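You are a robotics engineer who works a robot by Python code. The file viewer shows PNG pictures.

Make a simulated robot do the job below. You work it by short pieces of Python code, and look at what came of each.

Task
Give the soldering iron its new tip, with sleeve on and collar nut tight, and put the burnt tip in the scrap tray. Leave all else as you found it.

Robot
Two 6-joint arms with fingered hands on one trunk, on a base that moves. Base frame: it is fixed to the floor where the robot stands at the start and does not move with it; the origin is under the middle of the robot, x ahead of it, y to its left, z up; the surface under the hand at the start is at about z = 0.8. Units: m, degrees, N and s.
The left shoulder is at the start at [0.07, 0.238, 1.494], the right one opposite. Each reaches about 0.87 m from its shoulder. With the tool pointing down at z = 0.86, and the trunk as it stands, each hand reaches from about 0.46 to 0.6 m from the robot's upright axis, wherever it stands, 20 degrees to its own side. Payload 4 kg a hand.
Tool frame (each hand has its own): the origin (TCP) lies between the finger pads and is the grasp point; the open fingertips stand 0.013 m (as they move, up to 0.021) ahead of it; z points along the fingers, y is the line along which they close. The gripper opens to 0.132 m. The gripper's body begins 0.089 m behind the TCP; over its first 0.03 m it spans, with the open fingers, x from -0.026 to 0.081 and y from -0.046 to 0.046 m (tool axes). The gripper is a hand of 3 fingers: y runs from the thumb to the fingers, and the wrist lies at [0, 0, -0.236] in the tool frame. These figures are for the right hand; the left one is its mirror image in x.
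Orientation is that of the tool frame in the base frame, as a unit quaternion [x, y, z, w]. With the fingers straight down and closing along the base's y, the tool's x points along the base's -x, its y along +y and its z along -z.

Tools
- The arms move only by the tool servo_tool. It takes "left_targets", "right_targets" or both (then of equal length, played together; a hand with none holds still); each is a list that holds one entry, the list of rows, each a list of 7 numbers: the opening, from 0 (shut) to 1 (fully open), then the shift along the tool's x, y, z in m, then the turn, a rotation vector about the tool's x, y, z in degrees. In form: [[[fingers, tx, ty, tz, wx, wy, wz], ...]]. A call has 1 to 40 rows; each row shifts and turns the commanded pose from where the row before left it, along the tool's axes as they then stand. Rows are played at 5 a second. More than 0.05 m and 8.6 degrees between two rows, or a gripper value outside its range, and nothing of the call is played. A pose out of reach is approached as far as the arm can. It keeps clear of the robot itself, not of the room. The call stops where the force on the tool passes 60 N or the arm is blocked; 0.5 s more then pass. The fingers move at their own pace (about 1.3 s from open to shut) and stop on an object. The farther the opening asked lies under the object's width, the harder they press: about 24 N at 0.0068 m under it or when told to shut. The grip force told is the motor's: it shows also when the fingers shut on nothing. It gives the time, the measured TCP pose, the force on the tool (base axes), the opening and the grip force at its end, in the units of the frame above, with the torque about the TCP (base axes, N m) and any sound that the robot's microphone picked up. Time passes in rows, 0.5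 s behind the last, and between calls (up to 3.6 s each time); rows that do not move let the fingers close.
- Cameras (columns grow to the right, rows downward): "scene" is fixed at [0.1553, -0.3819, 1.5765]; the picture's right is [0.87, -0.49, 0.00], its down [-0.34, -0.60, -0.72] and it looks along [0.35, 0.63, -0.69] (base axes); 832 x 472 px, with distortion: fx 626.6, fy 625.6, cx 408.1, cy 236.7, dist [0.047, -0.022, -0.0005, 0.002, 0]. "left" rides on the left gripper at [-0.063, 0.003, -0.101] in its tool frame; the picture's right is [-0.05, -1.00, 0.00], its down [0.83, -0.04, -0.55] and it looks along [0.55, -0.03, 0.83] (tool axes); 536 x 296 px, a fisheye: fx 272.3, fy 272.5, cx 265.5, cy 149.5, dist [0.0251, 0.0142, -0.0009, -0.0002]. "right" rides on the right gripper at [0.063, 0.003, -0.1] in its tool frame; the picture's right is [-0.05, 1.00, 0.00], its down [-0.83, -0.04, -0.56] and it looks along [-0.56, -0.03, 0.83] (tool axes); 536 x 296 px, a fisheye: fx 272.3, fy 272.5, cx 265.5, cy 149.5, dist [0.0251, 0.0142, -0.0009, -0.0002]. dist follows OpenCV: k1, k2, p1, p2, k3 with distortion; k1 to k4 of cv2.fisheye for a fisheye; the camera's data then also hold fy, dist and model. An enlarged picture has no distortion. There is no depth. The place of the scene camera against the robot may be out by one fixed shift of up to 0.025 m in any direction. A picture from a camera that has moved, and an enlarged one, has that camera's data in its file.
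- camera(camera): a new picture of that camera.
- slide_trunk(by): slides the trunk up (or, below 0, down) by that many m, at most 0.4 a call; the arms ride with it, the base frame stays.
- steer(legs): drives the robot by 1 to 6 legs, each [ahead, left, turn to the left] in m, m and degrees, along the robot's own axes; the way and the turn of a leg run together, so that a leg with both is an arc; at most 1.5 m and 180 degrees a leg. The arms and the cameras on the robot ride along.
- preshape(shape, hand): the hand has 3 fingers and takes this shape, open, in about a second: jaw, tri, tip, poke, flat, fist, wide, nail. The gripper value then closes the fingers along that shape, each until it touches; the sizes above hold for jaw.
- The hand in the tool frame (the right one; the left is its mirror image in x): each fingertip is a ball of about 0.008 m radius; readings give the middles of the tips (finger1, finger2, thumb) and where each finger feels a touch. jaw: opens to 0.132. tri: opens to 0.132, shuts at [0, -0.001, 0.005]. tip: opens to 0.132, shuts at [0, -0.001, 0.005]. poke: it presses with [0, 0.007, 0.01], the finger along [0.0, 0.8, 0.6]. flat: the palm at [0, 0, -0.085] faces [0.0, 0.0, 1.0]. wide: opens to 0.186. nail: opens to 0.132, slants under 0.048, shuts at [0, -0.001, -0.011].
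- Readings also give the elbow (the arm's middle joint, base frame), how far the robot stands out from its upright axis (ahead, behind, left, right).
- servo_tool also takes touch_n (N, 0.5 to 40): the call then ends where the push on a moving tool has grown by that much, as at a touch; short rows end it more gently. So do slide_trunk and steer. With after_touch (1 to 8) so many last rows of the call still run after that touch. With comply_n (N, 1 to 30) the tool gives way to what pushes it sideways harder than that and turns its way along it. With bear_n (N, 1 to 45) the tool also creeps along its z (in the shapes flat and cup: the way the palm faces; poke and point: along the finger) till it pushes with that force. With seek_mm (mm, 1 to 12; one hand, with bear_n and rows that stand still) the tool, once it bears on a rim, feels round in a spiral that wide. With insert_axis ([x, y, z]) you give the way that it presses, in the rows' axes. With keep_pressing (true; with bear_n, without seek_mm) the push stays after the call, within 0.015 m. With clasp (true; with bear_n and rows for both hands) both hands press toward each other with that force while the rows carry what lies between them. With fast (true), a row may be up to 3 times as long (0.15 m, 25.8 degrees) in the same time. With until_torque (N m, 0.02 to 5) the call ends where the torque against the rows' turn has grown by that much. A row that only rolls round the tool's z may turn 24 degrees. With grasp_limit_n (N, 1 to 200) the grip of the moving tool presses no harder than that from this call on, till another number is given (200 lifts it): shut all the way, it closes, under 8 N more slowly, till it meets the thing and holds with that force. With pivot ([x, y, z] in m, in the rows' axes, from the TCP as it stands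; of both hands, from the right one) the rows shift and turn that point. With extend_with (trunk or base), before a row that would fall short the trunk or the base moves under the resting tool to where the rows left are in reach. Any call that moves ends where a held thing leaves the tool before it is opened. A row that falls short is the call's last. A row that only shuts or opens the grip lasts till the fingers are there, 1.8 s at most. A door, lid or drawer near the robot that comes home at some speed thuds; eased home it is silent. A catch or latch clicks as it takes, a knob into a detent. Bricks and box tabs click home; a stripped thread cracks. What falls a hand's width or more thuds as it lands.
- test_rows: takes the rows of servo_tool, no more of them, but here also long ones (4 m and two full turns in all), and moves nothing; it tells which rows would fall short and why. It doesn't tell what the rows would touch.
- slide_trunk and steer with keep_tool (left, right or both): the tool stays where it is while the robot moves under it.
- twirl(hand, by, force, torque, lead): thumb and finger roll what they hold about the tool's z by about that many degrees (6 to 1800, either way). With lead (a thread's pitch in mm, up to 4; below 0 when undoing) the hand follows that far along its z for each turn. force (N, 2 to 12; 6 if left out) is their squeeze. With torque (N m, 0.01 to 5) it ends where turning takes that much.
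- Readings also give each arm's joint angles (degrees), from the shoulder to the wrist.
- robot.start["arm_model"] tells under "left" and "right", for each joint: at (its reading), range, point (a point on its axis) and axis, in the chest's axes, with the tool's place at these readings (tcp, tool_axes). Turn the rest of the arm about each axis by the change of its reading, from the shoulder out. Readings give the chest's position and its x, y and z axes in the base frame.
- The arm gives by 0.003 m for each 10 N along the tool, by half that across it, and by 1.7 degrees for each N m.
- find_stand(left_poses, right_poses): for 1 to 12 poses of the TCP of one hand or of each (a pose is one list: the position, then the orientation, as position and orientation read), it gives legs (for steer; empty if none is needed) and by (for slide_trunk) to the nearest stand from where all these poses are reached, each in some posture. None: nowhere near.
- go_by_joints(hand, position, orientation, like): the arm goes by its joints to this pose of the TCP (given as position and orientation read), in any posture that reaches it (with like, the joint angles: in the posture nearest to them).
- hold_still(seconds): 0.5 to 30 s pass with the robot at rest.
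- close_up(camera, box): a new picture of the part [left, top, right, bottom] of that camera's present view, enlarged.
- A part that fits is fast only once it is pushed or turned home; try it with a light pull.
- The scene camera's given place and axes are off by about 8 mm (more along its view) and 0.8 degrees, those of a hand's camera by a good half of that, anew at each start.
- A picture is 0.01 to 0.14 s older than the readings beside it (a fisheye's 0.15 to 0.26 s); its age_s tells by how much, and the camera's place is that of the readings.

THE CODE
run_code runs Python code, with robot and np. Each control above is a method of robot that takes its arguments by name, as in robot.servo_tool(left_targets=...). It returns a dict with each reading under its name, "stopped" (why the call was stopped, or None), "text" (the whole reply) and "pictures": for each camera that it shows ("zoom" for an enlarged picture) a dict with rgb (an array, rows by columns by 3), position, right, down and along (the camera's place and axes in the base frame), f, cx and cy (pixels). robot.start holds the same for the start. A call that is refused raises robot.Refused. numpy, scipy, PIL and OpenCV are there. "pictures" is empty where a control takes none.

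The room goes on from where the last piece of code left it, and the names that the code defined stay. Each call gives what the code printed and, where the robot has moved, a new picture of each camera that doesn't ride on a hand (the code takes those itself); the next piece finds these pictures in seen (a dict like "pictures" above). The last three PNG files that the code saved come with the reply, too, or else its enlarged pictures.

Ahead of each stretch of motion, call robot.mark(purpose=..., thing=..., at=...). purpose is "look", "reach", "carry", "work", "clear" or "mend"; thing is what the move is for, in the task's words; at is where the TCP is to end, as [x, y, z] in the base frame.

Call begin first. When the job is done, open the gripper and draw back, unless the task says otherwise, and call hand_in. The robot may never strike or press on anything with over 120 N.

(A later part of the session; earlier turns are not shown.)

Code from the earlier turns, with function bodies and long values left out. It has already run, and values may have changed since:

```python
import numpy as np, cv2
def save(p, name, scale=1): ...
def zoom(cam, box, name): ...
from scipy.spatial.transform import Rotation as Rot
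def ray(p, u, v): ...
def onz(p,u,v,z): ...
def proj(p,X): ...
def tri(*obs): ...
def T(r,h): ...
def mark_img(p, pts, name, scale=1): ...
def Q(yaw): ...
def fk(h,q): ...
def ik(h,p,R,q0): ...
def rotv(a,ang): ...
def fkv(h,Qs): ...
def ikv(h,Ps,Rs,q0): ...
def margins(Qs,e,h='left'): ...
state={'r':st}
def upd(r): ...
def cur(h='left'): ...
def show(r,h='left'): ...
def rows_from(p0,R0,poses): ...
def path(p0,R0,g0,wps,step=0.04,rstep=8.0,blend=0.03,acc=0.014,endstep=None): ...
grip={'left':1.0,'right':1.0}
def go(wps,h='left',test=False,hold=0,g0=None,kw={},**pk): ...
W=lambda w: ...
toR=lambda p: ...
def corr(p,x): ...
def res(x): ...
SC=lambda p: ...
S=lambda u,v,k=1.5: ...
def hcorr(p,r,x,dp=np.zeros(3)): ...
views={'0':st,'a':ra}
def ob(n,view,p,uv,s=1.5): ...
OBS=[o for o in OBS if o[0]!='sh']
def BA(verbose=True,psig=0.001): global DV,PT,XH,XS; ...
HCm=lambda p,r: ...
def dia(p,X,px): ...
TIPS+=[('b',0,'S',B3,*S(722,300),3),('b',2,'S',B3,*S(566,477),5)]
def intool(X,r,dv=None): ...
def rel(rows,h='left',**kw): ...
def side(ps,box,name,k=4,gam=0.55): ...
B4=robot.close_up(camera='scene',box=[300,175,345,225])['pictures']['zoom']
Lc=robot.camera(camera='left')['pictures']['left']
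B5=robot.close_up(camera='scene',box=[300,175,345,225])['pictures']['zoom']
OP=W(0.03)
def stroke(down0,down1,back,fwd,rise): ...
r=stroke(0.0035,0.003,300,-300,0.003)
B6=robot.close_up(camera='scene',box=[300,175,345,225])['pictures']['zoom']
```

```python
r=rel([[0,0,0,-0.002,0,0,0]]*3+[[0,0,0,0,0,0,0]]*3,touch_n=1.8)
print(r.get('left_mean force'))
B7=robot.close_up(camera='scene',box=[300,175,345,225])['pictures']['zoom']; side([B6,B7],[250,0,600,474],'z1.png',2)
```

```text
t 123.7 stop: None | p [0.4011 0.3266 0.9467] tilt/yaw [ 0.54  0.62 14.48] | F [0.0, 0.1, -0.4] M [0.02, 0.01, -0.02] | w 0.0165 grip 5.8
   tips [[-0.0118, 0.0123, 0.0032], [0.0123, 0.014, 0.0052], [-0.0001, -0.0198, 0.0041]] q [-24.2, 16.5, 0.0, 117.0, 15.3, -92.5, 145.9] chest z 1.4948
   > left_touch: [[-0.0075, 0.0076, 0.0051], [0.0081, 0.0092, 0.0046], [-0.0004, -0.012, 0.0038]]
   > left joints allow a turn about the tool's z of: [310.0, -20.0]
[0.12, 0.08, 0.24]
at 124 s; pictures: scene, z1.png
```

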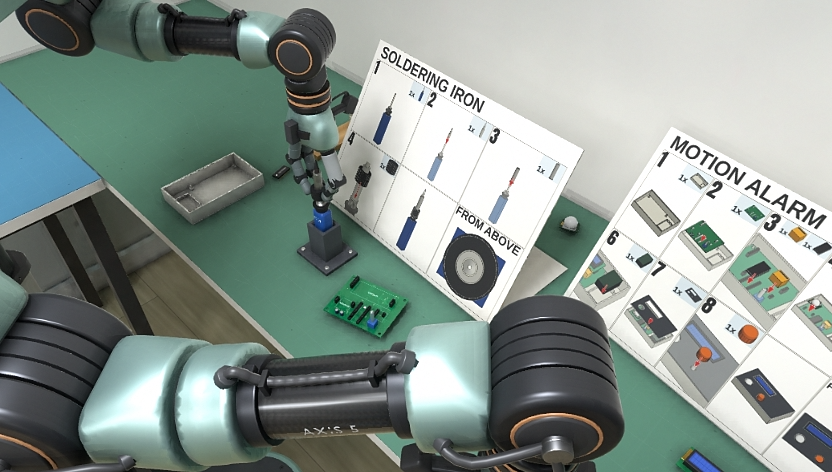

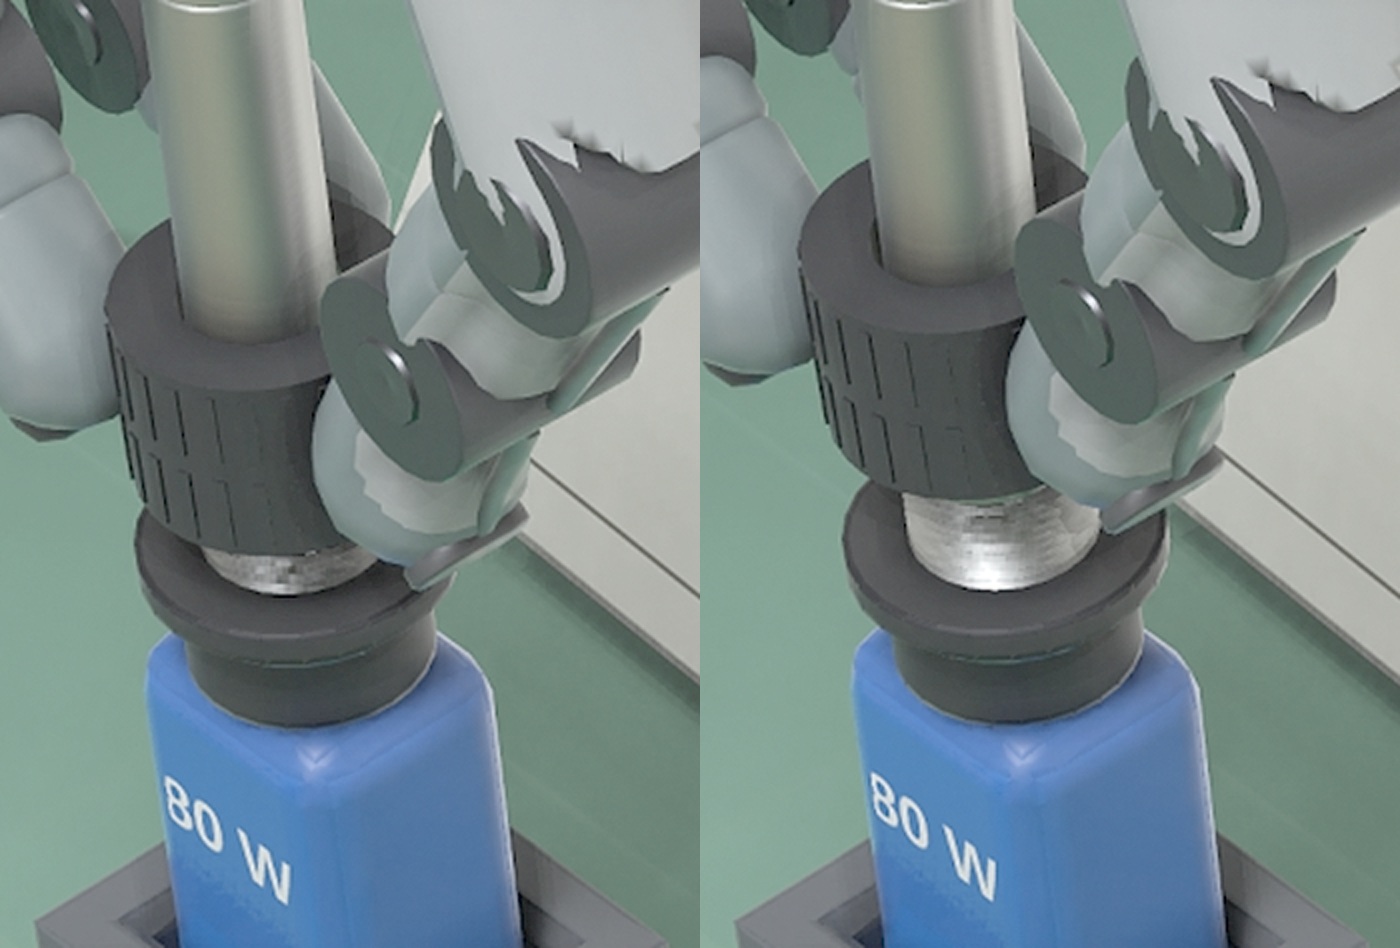

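```python
robot.mark(purpose='carry',thing='collar nut',at=[0.507,0.603,0.831])
p,R=cur()
rc=go([([0.4000,0.3262,1.03],Q(-5),0)],step=0.012,acc=0.004,endstep=0.006)
C1=robot.close_up(camera='left',box=[190,20,340,200])['pictures']['zoom']; save(C1,'z1.png',1.5)
C3=robot.close_up(camera='scene',box=[275,130,365,230])['pictures']['zoom']; save(C3,'z3.png',1.5)
Lc=robot.camera(camera='left')['pictures']['left']; save(Lc,'l.png',2)
```

```text
t 125.9 stop: None | p [0.3982 0.3258 1.0299] tilt/yaw [ 0.    0.   -4.47] | F [-0.7, -0.1, -0.6] M [0.02, 0.02, -0.02] | w 0.0167 grip 5.7
   tips [[-0.012, 0.0133, 0.0056], [0.0123, 0.014, 0.0052], [-0.0001, -0.0198, 0.0041]] q [-24.1, 24.7, 0.0, 131.6, 23.0, -104.0, 135.9] chest z 1.4948
   > left_touch: [[-0.0058, 0.0091, 0.0052], [0.0076, 0.0088, 0.0058], [-0.0011, -0.0119, 0.0036]]
   > left joints allow a turn about the tool's z of: [300.0, -30.0]
at 126 s; pictures: scene, z1.png, z3.png, l.png
```

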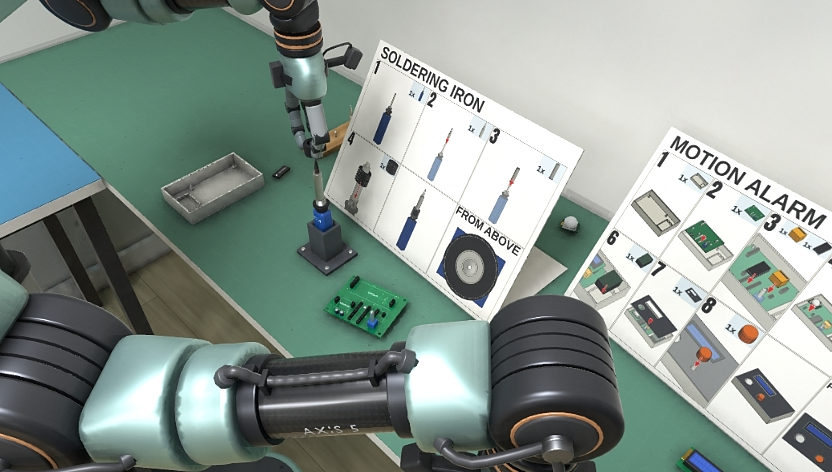

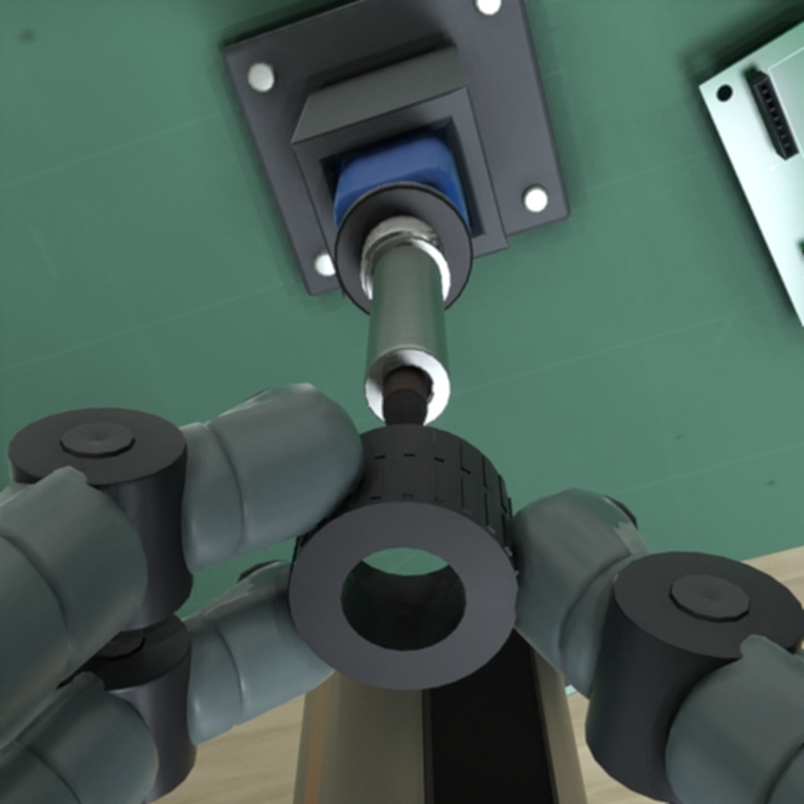

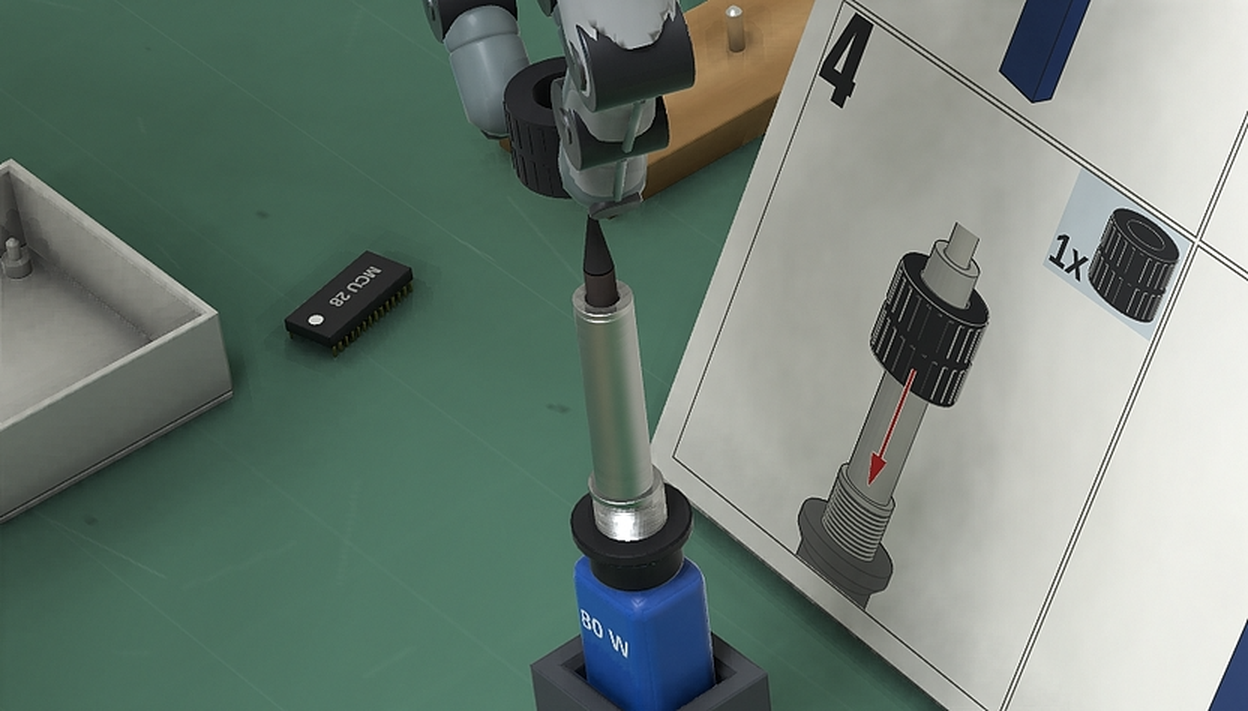

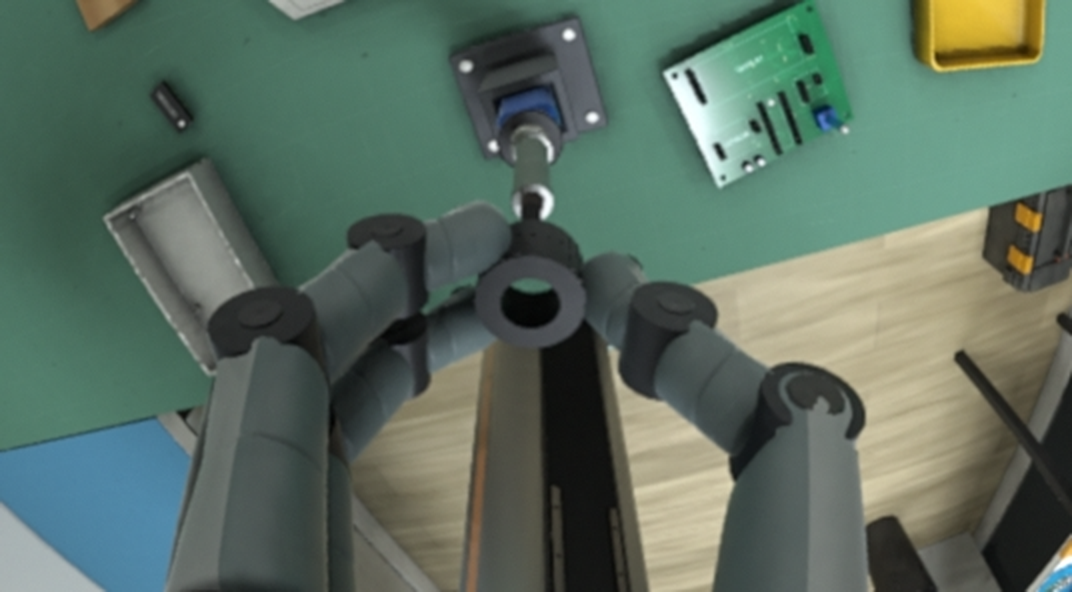

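```python
views['c']=rc
ob('sb','c',C1,S(260,77));ob('sf','c',C1,S(535,199));ob('sr','c',Lc,S(568,35,2),.5);ob('sl','c',C1,S(325,264),2.5)
ob('b3','c',Lc,S(104,217,2),1);ob('rc1','c',Lc,S(92,29,2),1.5);ob('pot','c',Lc,S(845,129,2),1)
OBS=[o for o in OBS if not (o[0]=='rc1' and o[1]=='c')]
BA()
P1=PT['p1'][:2]
VIA=[([0.410,0.375,1.025],-5),([0.428,0.45,0.955],3),([0.462,0.54,0.912],10)]
wps=[(p,Q(y),0) for p,y in VIA]+[([P1[0],P1[1],0.895],Q(15),0),([P1[0],P1[1],0.875],Q(15),0)]
go(wps,test=True)
```

```text
scene [-0.0045 -0.0074 -0.0106 -0.4355  0.1122 -0.1343] hand [-0.0038 -0.0014 -0.0048 -0.1659 -0.2909 -0.3322]
{'0': array([ 0.0017,  0.0007, -0.0004,  0.0617,  0.0244,  0.0339]), 'a': array([ 0.0003, -0.0009,  0.0006,  0.0308, -0.0007, -0.0269]), 'b': array([-0.0007,  0.0003, -0.0002, -0.1117,  0.0104,  0.0381]), 'c': array([ 0.0001,  0.0004, -0.0003,  0.0204, -0.0082, -0.0087])}
b1 [0.1959 0.6002 0.8278]
b2 [0.2255 0.5054 0.832 ]
b3 [0.3455 0.6429 0.8289]
nut [0.3998 0.3253 0.9375]
p1 [0.5078 0.6035 0.8258]
p2 [0.5508 0.6154 0.8262]
p3 [0.5956 0.6315 0.8643]
pot [0.3933 0.1425 0.848 ]
pt [0.3993 0.3257 1.0013]
rc1 [0.4773 0.6197 0.8126]
rc2 [0.4897 0.5674 0.8183]
sb [0.4164 0.3626 0.8118]
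sf [0.3833 0.2887 0.8116]
sl [0.3665 0.3486 0.8114]
slv [0.3994 0.3256 0.9792]
sr [0.4332 0.3032 0.811 ]
[('b1', None, array([ 0.1, -1.4])), ('b2', 'a', array([-0.3,  1.9])), ('b1', 'b', array([ 0.1, -1.3])), ('tip2H', '0', array([-1.5,  0. ])), ('tip2H', 'b', array([ 1.8, -0. ]))] cost 23.6
11 every row is in reach
left fingertips at the last pose, as now bent (base frame): [[0.519, 0.618, 0.87], [0.495, 0.613, 0.87], [0.515, 0.584, 0.871]]
at 126 s; pictures: scene
```

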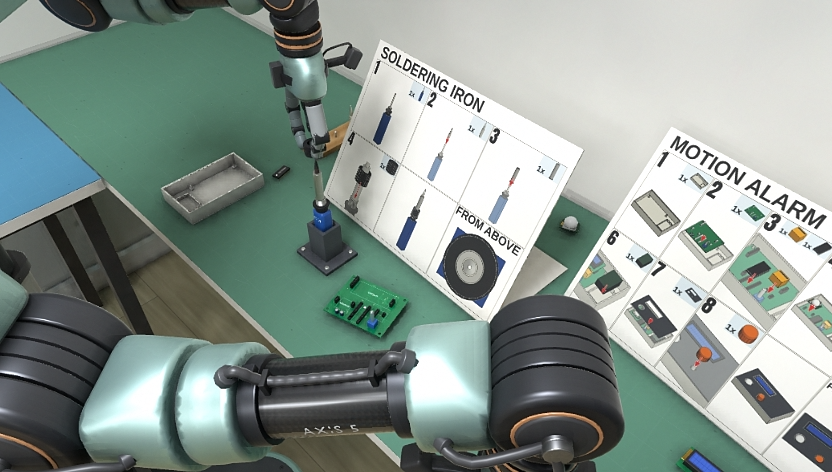

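```python
rd=go(wps,step=0.035,acc=0.012,endstep=0.008)
Ld=robot.camera(camera='left')['pictures']['left']; save(Ld,'l.png',2)
D1=robot.close_up(camera='left',box=[180,0,350,185])['pictures']['zoom']; save(D1,'z1.png',1.5)
D3=robot.close_up(camera='scene',box=[285,90,365,170])['pictures']['zoom']; save(D3,'z3.png',1.5)
```

```text
t 129.4 stop: None | p [0.5115 0.6022 0.8766] tilt/yaw [-0.01 -0.11 14.7 ] | F [-0.7, -0.1, 0.2] M [-0.02, 0.01, 0.0] | w 0.0168 grip 5.4
   tips [[-0.0125, 0.0122, 0.0059], [0.0124, 0.0129, 0.0051], [0.0, -0.0188, 0.0044]] q [-32.1, 55.2, 0.0, 76.5, 63.5, -50.7, 124.4] chest z 1.4937
   > left_touch: [[-0.0075, 0.0075, 0.0048], [0.0081, 0.0089, 0.0043], [-0.0011, -0.0129, 0.0041]]
   > left joints allow a turn about the tool's z of: [290.0, -40.0]
at 129 s; pictures: scene, l.png, z1.png, z3.png
```

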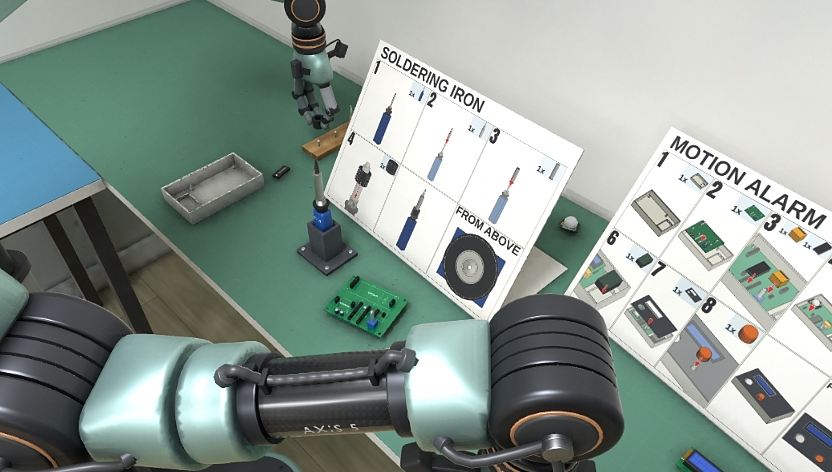

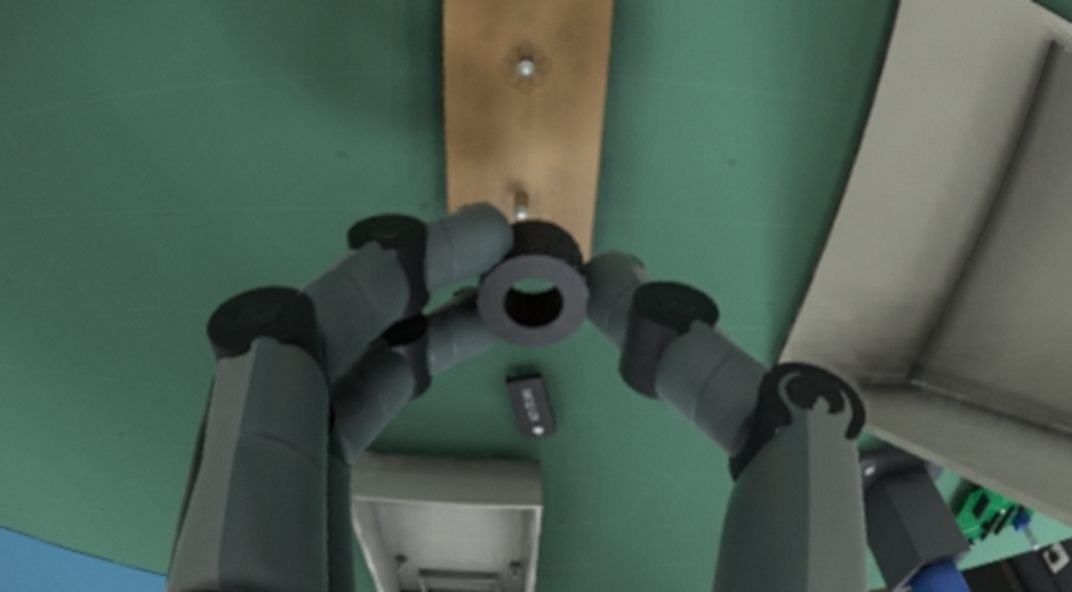

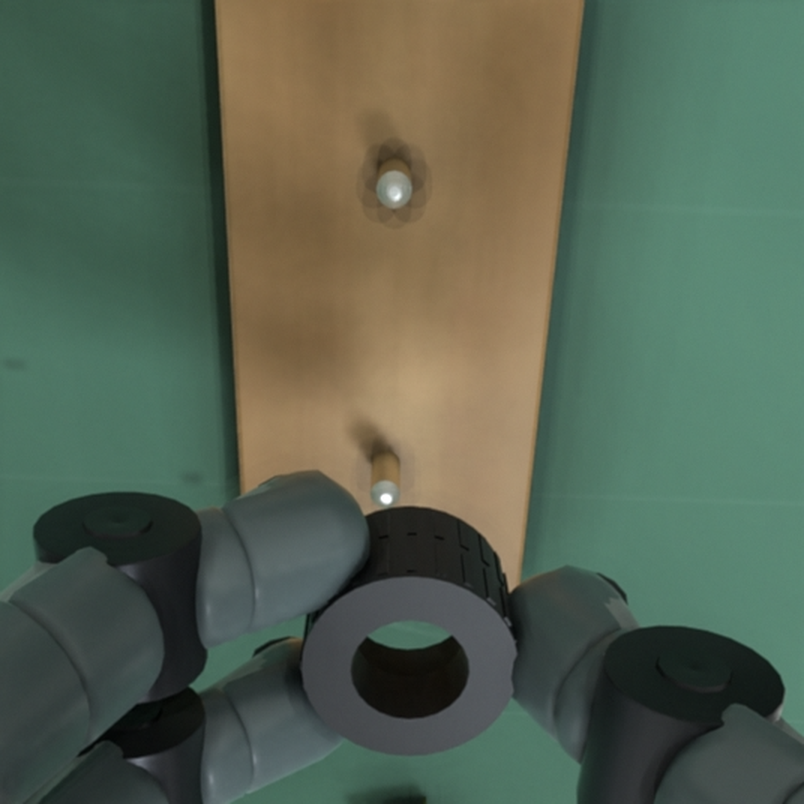

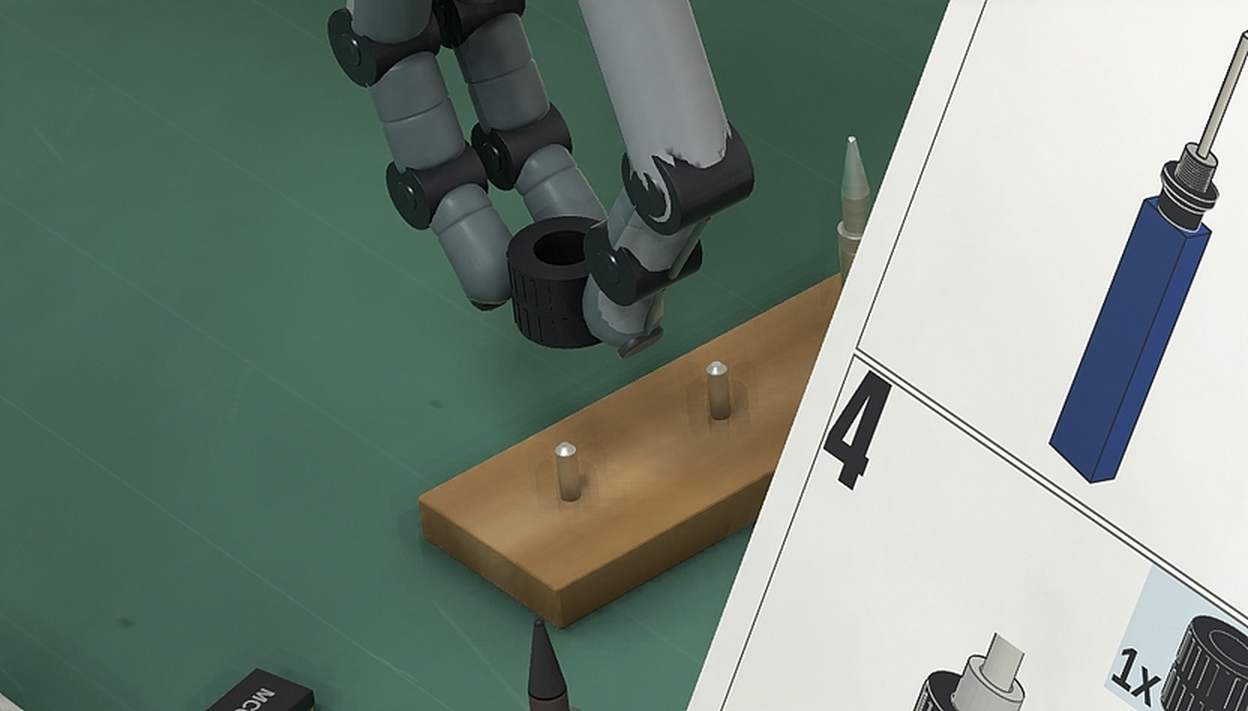

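```python
views['d']=rd
ob('p1','d',D1,S(385,495));ob('p2','d',D1,S(394,189));ob('nutd','d',D1,S(409,665));ob('nutd',None,D3,S(562,247))
ob('p1',None,D3,S(566,448));ob('p2',None,D3,S(717,367));ob('p3',None,D3,S(852,139))
ob('b3','d',Ld,S(355,497,2),1.5)
TIPS+=[('d',1,'S',D3,*S(482,270),4),('d',0,'H',D1,*S(310,530),4),('d',2,'H',D1,*S(565,625),5)]
BA()
print('nut in tool',intool(PT['nutd'],rd,DV['d']),'peg in tool',intool(PT['p1'],rd,DV['d']))
print('peg d',dia(D1,PT['p2'],35/1.5),'bore',dia(D1,PT['nutd'],117/1.5),'nut d',dia(D1,PT['nutd'],215/1.5))
for z in np.arange(0.805,0.83,0.002): print(round(z,3),(proj(SC(D3),[*PT['p1'][:2],z])*1.5).round(0),end='; ')
```

```text
scene [-0.0015 -0.0053 -0.0128 -0.4173  0.1952 -0.0402] hand [-0.0042 -0.001  -0.0043 -0.1433 -0.1882 -0.4074]
{'0': array([ 0.0017,  0.0001, -0.0007,  0.0444,  0.041 ,  0.0362]), 'a': array([ 0.0002, -0.001 ,  0.0006,  0.0412,  0.0117, -0.016 ]), 'b': array([-0.001 ,  0.0004, -0.0001, -0.098 ,  0.0464,  0.0561]), 'c': array([-0.0001,  0.0005, -0.0004,  0.0193, -0.0029,  0.0038]), 'd': array([ 0.0004,  0.0002,  0.0001,  0.0479, -0.0513, -0.0352])}
b1 [0.1961 0.5988 0.8291]
b2 [0.2257 0.5045 0.8331]
b3 [0.3455 0.6393 0.8317]
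nut [0.3998 0.3253 0.9374]
nutd [0.5109 0.6014 0.8796]
p1 [0.507  0.6039 0.8258]
p2 [0.5504 0.6164 0.8254]
p3 [0.5953 0.633  0.8631]
pot [0.3934 0.1431 0.8485]
pt [0.3994 0.3257 1.0012]
rc1 [0.4766 0.6202 0.8121]
rc2 [0.4891 0.5679 0.8179]
sb [0.4161 0.3627 0.8123]
sf [0.3832 0.2889 0.8121]
sl [0.3664 0.3485 0.8121]
slv [0.3995 0.3256 0.9791]
sr [0.4329 0.3034 0.8114]
[('b1', None, array([ 0.2, -1.6])), ('b2', 'a', array([-0.3,  1.8])), ('b1', 'b', array([ 0.1, -1.4])), ('tip2H', '0', array([-1.4,  0.2])), ('tip2H', 'b', array([2. , 0.3])), ('tip0H', 'd', array([-0.8, -2. ]))] cost 30.3
nut in tool [ 0.0013 -0.0007 -0.003 ] peg in tool [0.0045 0.0027 0.0509]
peg d 0.004583774654100733 bore 0.012919387477391105 nut d 0.02374075476614605
0.805 [574. 524.]; 0.807 [573. 516.]; 0.809 [572. 509.]; 0.811 [571. 502.]; 0.813 [570. 495.]; 0.815 [570. 488.]; 0.817 [569. 481.]; 0.819 [568. 473.]; 0.821 [567. 466.]; 0.823 [566. 459.]; 0.825 [565. 451.]; 0.827 [564. 444.]; 0.829 [563. 437.];
at 129 s; pictures: none, as the robot has not moved
```

```python
CMD={'p':np.array([0.5112,0.6024,0.8763]),'R':Q(14.78)}
def cur(h='left'): return (CMD['p'].copy(),CMD['R']) if h=='left' else T(state['r'],h)
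def track(rows,r,gain=0.3):
    p,R=CMD['p'].copy(),CMD['R']
    for row in rows:
        p=p+R.apply(row[1:4]); R=R*Rot.from_rotvec(np.radians(row[4:7]))
    pm,Rm=T(r,'left'); e=pm-p; er=(Rm*R.inv()).as_rotvec()
    if r['stopped'] or np.linalg.norm(e)>0.005:
        g=np.array([gain,gain,1.0]) if np.linalg.norm(e[:2])<0.004 else np.ones(3)
        gr=gain if np.linalg.norm(er)<np.radians(1.5) else 1.0
    else: g=gain; gr=gain if np.linalg.norm(er)<np.radians(1.5) else 1.0
    CMD['p']=p+g*e; CMD['R']=Rot.from_rotvec(gr*er)*R
    print('   read-cmd mm',(e*1000).round(1),'deg',np.degrees(er).round(2),'cmd',CMD['p'])
def rel(rows,h='left',**kw):
    rows=[[float(x) for x in row] for row in rows]
    r=robot.servo_tool(**{h+'_targets':[rows]},**kw); grip[h]=rows[-1][0]; show(r,h)
    if h=='left': track(rows,r)
    return r
def plan(wps,h='left',g0=None,**pk):
    p0,R0=cur(h); return rows_from(p0,R0,path(p0,R0,grip[h] if g0 is None else g0,wps,**pk))
def go(wps,h='left',test=False,hold=0,g0=None,kw={},pre=[],**pk):
    rows=pre+plan(wps,h,g0,**pk); rows+=[[rows[-1][0],0,0,0,0,0,0]]*hold
    if test:
        r=robot.test_rows(**{h+'_targets':[rows]}); print(len(rows),r['text']); return r
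    return rel(rows,h,**kw)
rows=[[0,0.0016,0.0017,0.008,0,0,0],[0,0.0016,0.0017,0.012,0,0,0],[0,0,0,0.012,0,0,0],[0,0,0,0.008,0,0,0]]+[[0,0,0,0.002,0,0,0]]*6
r=rel(rows,touch_n=2.5)
E3=robot.close_up(camera='scene',box=[295,115,345,165])['pictures']['zoom']; save(E3,'z3.png',1.5)
E1=robot.close_up(camera='left',box=[180,0,350,185])['pictures']['zoom']; save(E1,'z1.png',1.5)
```

```text
t 132.8 stop: stopped in row 10 (left hand): the force on the tool changed by as much as was asked; the commanded pose now lies on the row's line, as far along as the tool got | p [0.5067 0.6036 0.8276] tilt/yaw [-0.01 -0.11 14.7 ] | F [0.2, -1.1, 0.3] M [0.02, 0.01, 0.02] | w 0.0165 grip 6.7
   tips [[-0.0117, 0.0131, 0.0047], [0.0124, 0.0129, 0.0051], [-0.0006, -0.0194, 0.0035]] q [-22.8, 45.6, 0.0, 64.1, 58.1, -50.7, 114.9] chest z 1.4936
   > left_touch: [[-0.0072, 0.0079, 0.0048], [0.0078, 0.0096, 0.0054], [-0.0003, -0.0123, 0.004]]
   > left joints allow a turn about the tool's z of: [280.0, -50.0]
   > stopped in row 10 (left hand): the force on the tool changed by as much as was asked; the commanded pose now lies on the row's line, as far along as the tool got
   read-cmd mm [-0.5 -1.3  3.3] deg [ 0.01 -0.11 -0.08] cmd [0.5071 0.6045 0.8276]
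at 133 s; pictures: scene, z3.png, z1.png
```

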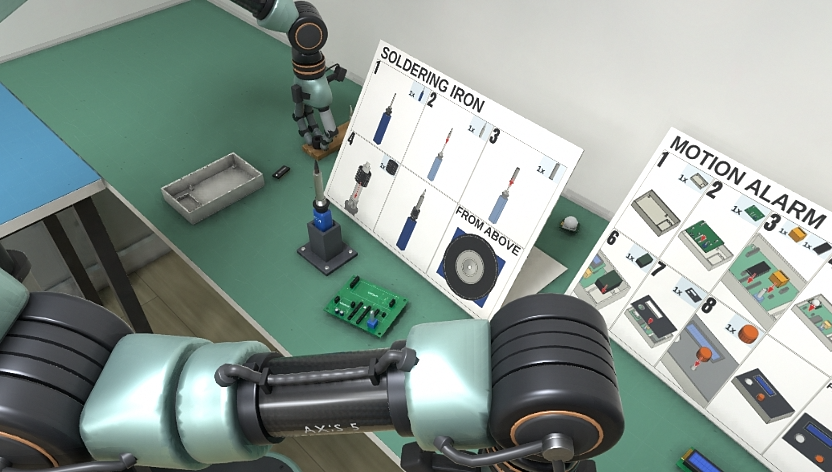

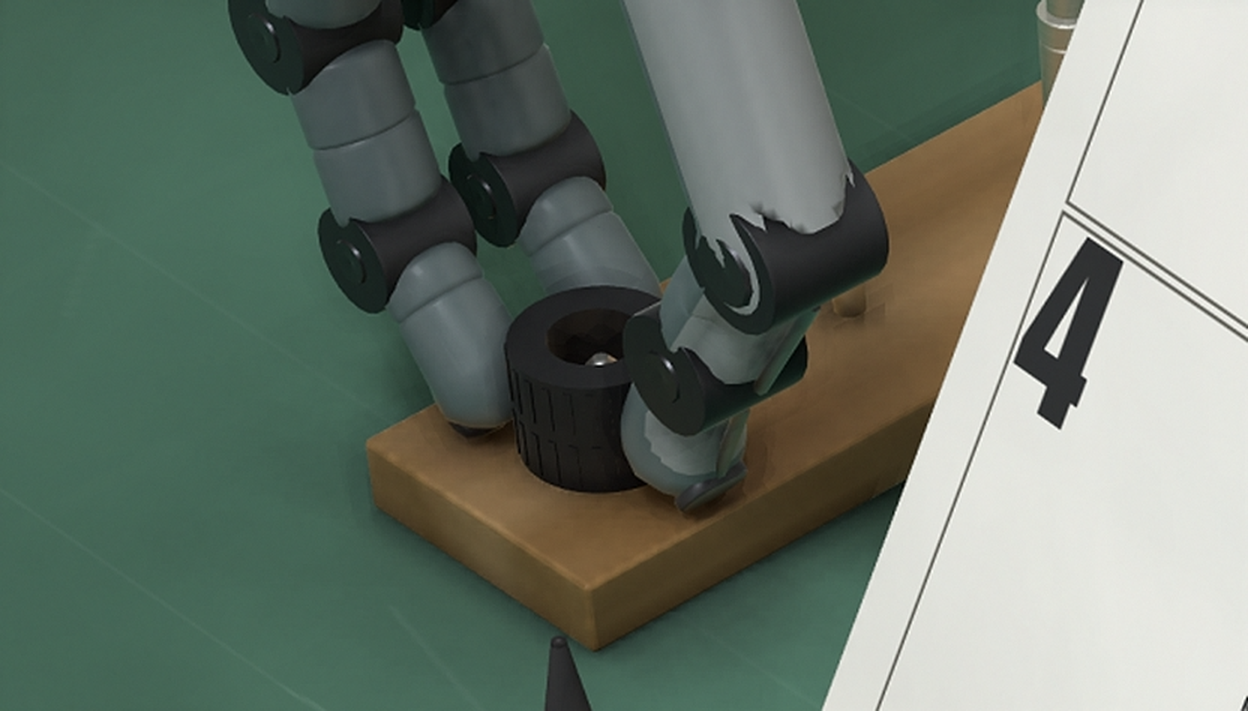

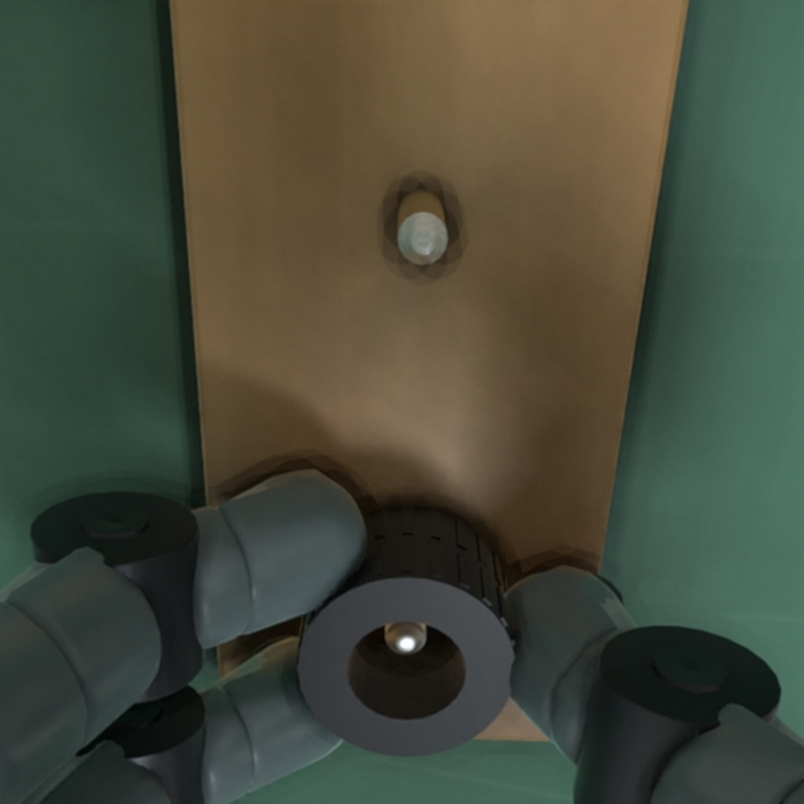

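```python
NUTP=(CMD['p'].copy(),CMD['R']); re_=state['r']
IR=np.array([0.3995,0.3256]); YI=-5
robot.mark(purpose='clear',thing='collar nut',at=[*NUTP[0][:2],0.87])
rel([[W(0.034),0,0,0,0,0,0]])
tgt=np.r_[IR,0]-Q(YI).apply([0,0.002,0])
robot.mark(purpose='reach',thing='sleeve',at=[tgt[0],tgt[1],0.967])
g=W(0.034)
wps=[([*NUTP[0][:2],0.885],Q(15),g),([0.462,0.54,0.915],Q(10),g),([0.428,0.45,0.96],Q(3),g),([0.408,0.375,1.03],Q(YI),g),([*tgt[:2],1.035],Q(YI),g),([*tgt[:2],0.967],Q(YI),W(0.028))]
rf=go(wps,step=0.035,acc=0.012,endstep=0.006,blend=0.02)
F1=robot.close_up(camera='left',box=[180,60,350,230])['pictures']['zoom']; save(F1,'z1.png',1.5)
F3=robot.close_up(camera='scene',box=[290,145,355,220])['pictures']['zoom']; save(F3,'z3.png',1.5)
```

```text
t 134.0 stop: None | p [0.5064 0.6036 0.8274] tilt/yaw [-0.01 -0.11 14.7 ] | F [-0.1, 0.1, -0.8] M [0.02, -0.02, 0.02] | w 0.0341 grip 0.1
   tips [[-0.0116, 0.0244, 0.0053], [0.0118, 0.0246, 0.0045], [0.0004, -0.0261, 0.0038]] q [-22.8, 45.6, 0.0, 64.1, 58.1, -50.6, 114.9] chest z 1.4937
   > left joints allow a turn about the tool's z of: [280.0, -50.0]
   read-cmd mm [-0.7 -0.9 -0.2] deg [ 0.01 -0.08 -0.05] cmd [0.5069 0.6042 0.8275]
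t 137.9 stop: None | p [0.3977 0.3241 0.9668] tilt/yaw [-0.11 -0.12 -4.7 ] | F [0.7, -0.5, 0.3] M [-0.02, 0.01, 0.02] | w 0.029 grip 0.1
   tips [[-0.0115, 0.0216, 0.0053], [0.0116, 0.0223, 0.0052], [0.0001, -0.0242, 0.0043]] q [-25.0, 17.2, 0.0, 121.5, 15.5, -94.9, 128.0] chest z 1.4938
   > left joints allow a turn about the tool's z of: [300.0, -40.0]
   read-cmd mm [-1.6  0.5 -0.2] deg [-0.12 -0.11  0.3 ] cmd [0.3988 0.3238 0.9669]
at 138 s; pictures: scene, z1.png, z3.png
```

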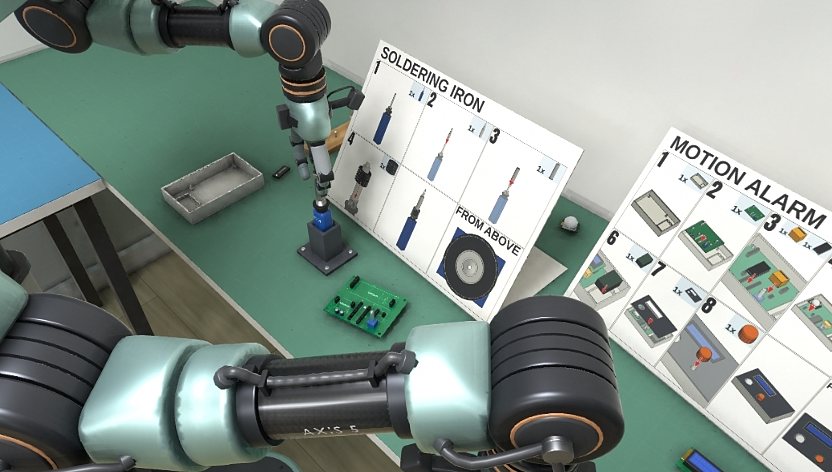

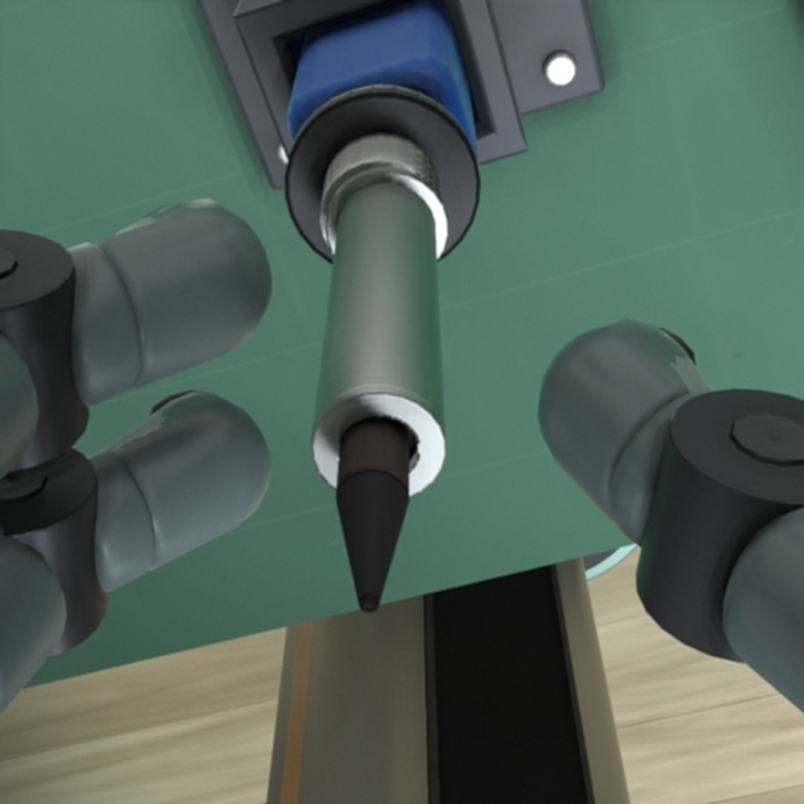

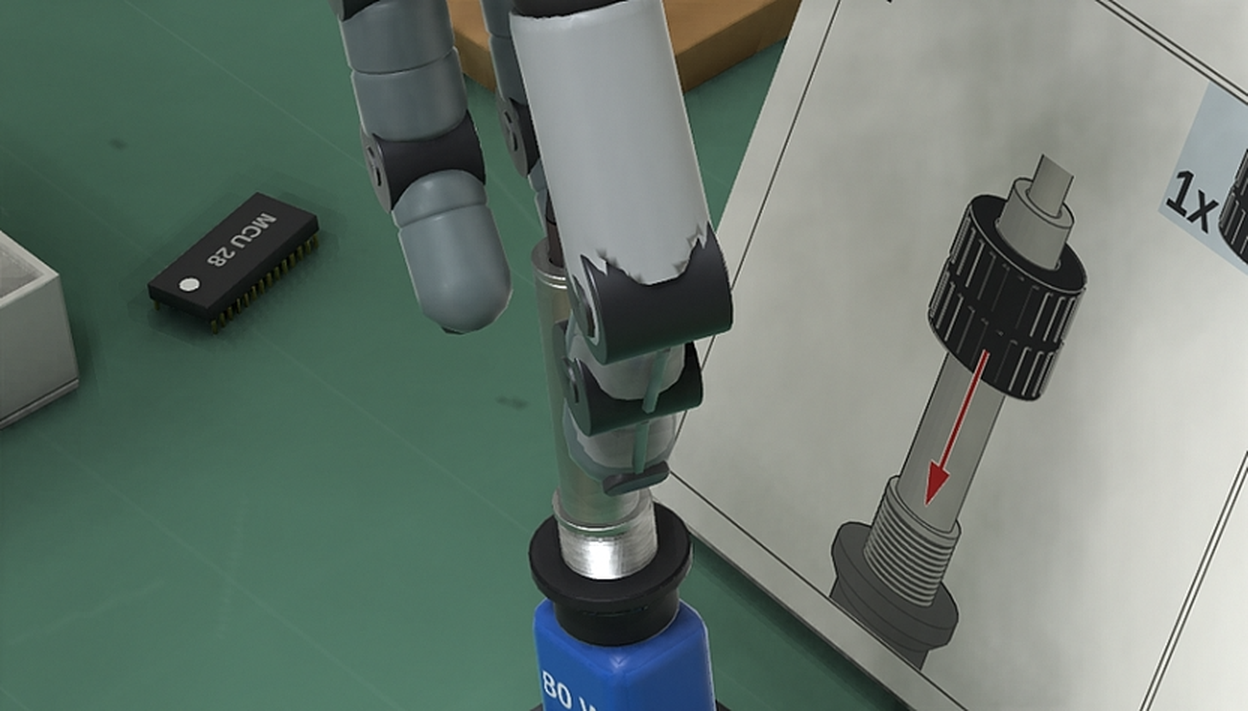

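```python
def tool_pt(p,r,uv,z):
    """point seen by the hand camera at pixel uv, on the base height z, in the tool frame of reading r"""
    return intool(onz(HCm(p,r),uv[0],uv[1],z),r)
def tool_at(p,r,uv,tz):
    o,dd=ray(HCm(p,r),*uv); pp,R=T(r,'left'); o=R.inv().apply(o-pp); dd=R.inv().apply(dd); return o+dd*(tz-o[2])/dd[2]
print('sleeve top',tool_pt(F1,rf,S(379,447),0.9791),'point',tool_pt(F1,rf,S(369,603),1.0012),'flange',tool_pt(F1,rf,S(383,180),0.916))
print('tips',[tool_at(F1,rf,S(u,v),z) for u,v,z in [(200,273,0.005),(200,459,0.005),(608,398,0.004)]])
X=onz(HCm(F1,rf),*S(379,447),0.9791); print('d',dia(HCm(F1,rf),X,133/1.5))
for z in np.arange(0.91,0.935,0.002): print(round(z,3),(proj(SC(F3),[*IR,z])*1.5).round(0),end='; ')
```

```text
sleeve top [-0.0037  0.0008 -0.0123] point [-0.0042  0.0012 -0.0344] flange [-0.0045  0.0015  0.0508]
tips [array([-0.012 ,  0.0196,  0.005 ]), array([0.0109, 0.0204, 0.005 ]), array([-0.0003, -0.0234,  0.004 ])]
d 0.012369015263813857
0.91 [612. 582.]; 0.912 [611. 573.]; 0.914 [610. 564.]; 0.916 [608. 555.]; 0.918 [607. 546.]; 0.92 [606. 536.]; 0.922 [605. 527.]; 0.924 [604. 518.]; 0.926 [603. 509.]; 0.928 [601. 500.]; 0.93 [600. 490.]; 0.932 [599. 481.]; 0.934 [598. 472.];
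at 138 s; pictures: none, as the robot has not moved
```

```python
r=rel([[W(0.018),-0.0033,-0.0003,0,0,0,0],[0,0,0,0,0,0,0],[0,0,0,0,0,0,0]],grasp_limit_n=4)
rg_=r
G1=robot.close_up(camera='left',box=[180,60,350,230])['pictures']['zoom']; save(G1,'z1.png',1.5)
print('mean',r.get('left_mean force'))
```

```text
t 140.5 stop: None | p [0.4007 0.3223 0.9671] tilt/yaw [ 0.01 -0.23 -4.7 ] | F [0.0, -0.5, 0.7] M [0.02, -0.01, 0.05] | w 0.0016 grip 3.7
   tips [[-0.0116, 0.0087, 0.0053], [0.0125, 0.0081, 0.006], [-0.0002, -0.0102, 0.004]] q [-24.4, 17.2, 0.0, 121.1, 15.5, -95.1, 127.9] chest z 1.4938
   > left_touch: [[-0.0046, 0.0065, 0.0053], [0.0056, 0.0052, 0.0051], [0.0006, -0.0034, 0.004]]
   > left joints allow a turn about the tool's z of: [300.0, -40.0]
   read-cmd mm [-1.4 -0.9  0.2] deg [ 0.03 -0.2   0.21] cmd [0.4017 0.3229 0.967 ]
mean [-0.25, -0.24, 0.45]
at 141 s; pictures: scene, z1.png
```

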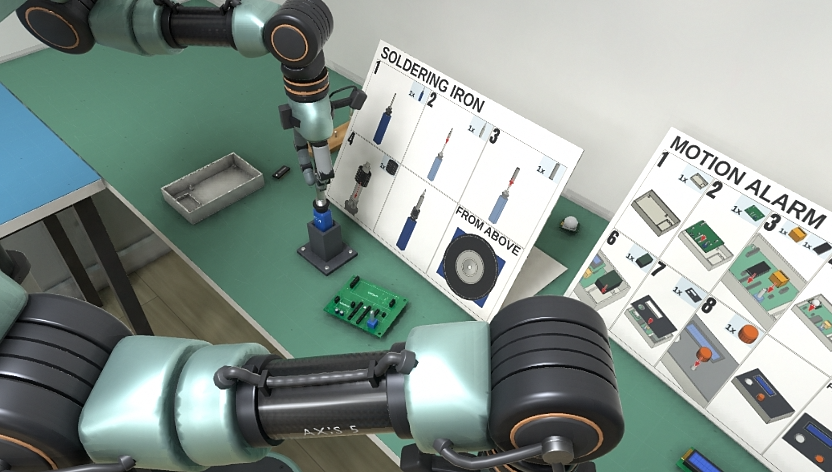

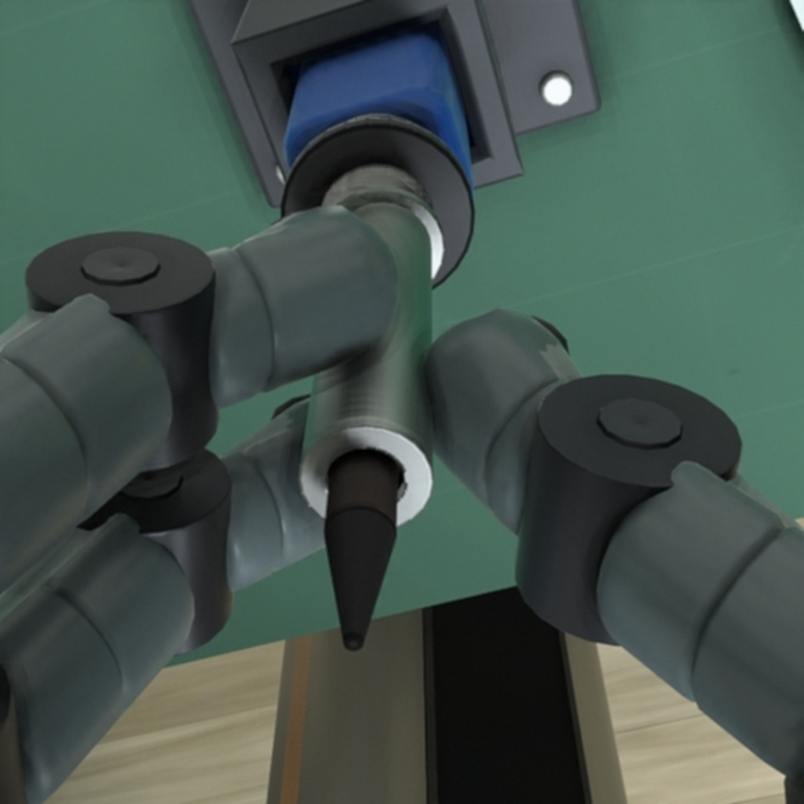

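```python
SLV_G=(CMD['p'].copy(),CMD['R'])
robot.mark(purpose='carry',thing='sleeve',at=[0.5504,0.6144,0.853])
rh=go([([*CMD['p'][:2],1.052],Q(YI),0)],step=0.012,acc=0.003,endstep=0.006,hold=0)
H1=robot.close_up(camera='left',box=[190,20,340,200])['pictures']['zoom']; save(H1,'z1.png',1.5)
H3=robot.close_up(camera='scene',box=[280,120,360,220])['pictures']['zoom']; save(H3,'z3.png',1.5)
```

```text
t 142.8 stop: None | p [0.4027 0.3245 1.0498] tilt/yaw [-0.1  -0.35 -5.39] | F [1.0, -1.1, -0.5] M [0.01, 0.03, 0.04] | w 0.0027 grip 4.3
   tips [[-0.0123, 0.0089, 0.0034], [0.0125, 0.0081, 0.006], [-0.0002, -0.0102, 0.004]] q [-22.5, 27.1, 0.0, 134.3, 26.0, -107.1, 138.0] chest z 1.4938
   > left_touch: [[-0.0047, 0.0067, 0.004], [0.0062, 0.0046, 0.0057], [0.0013, -0.003, 0.0033]]
   > left joints allow a turn about the tool's z of: [310.0, -30.0]
   read-cmd mm [ 1.   1.6 -2.2] deg [-0.13 -0.34 -0.39] cmd [0.402  0.3234 1.0513]
at 143 s; pictures: scene, z1.png, z3.png
```

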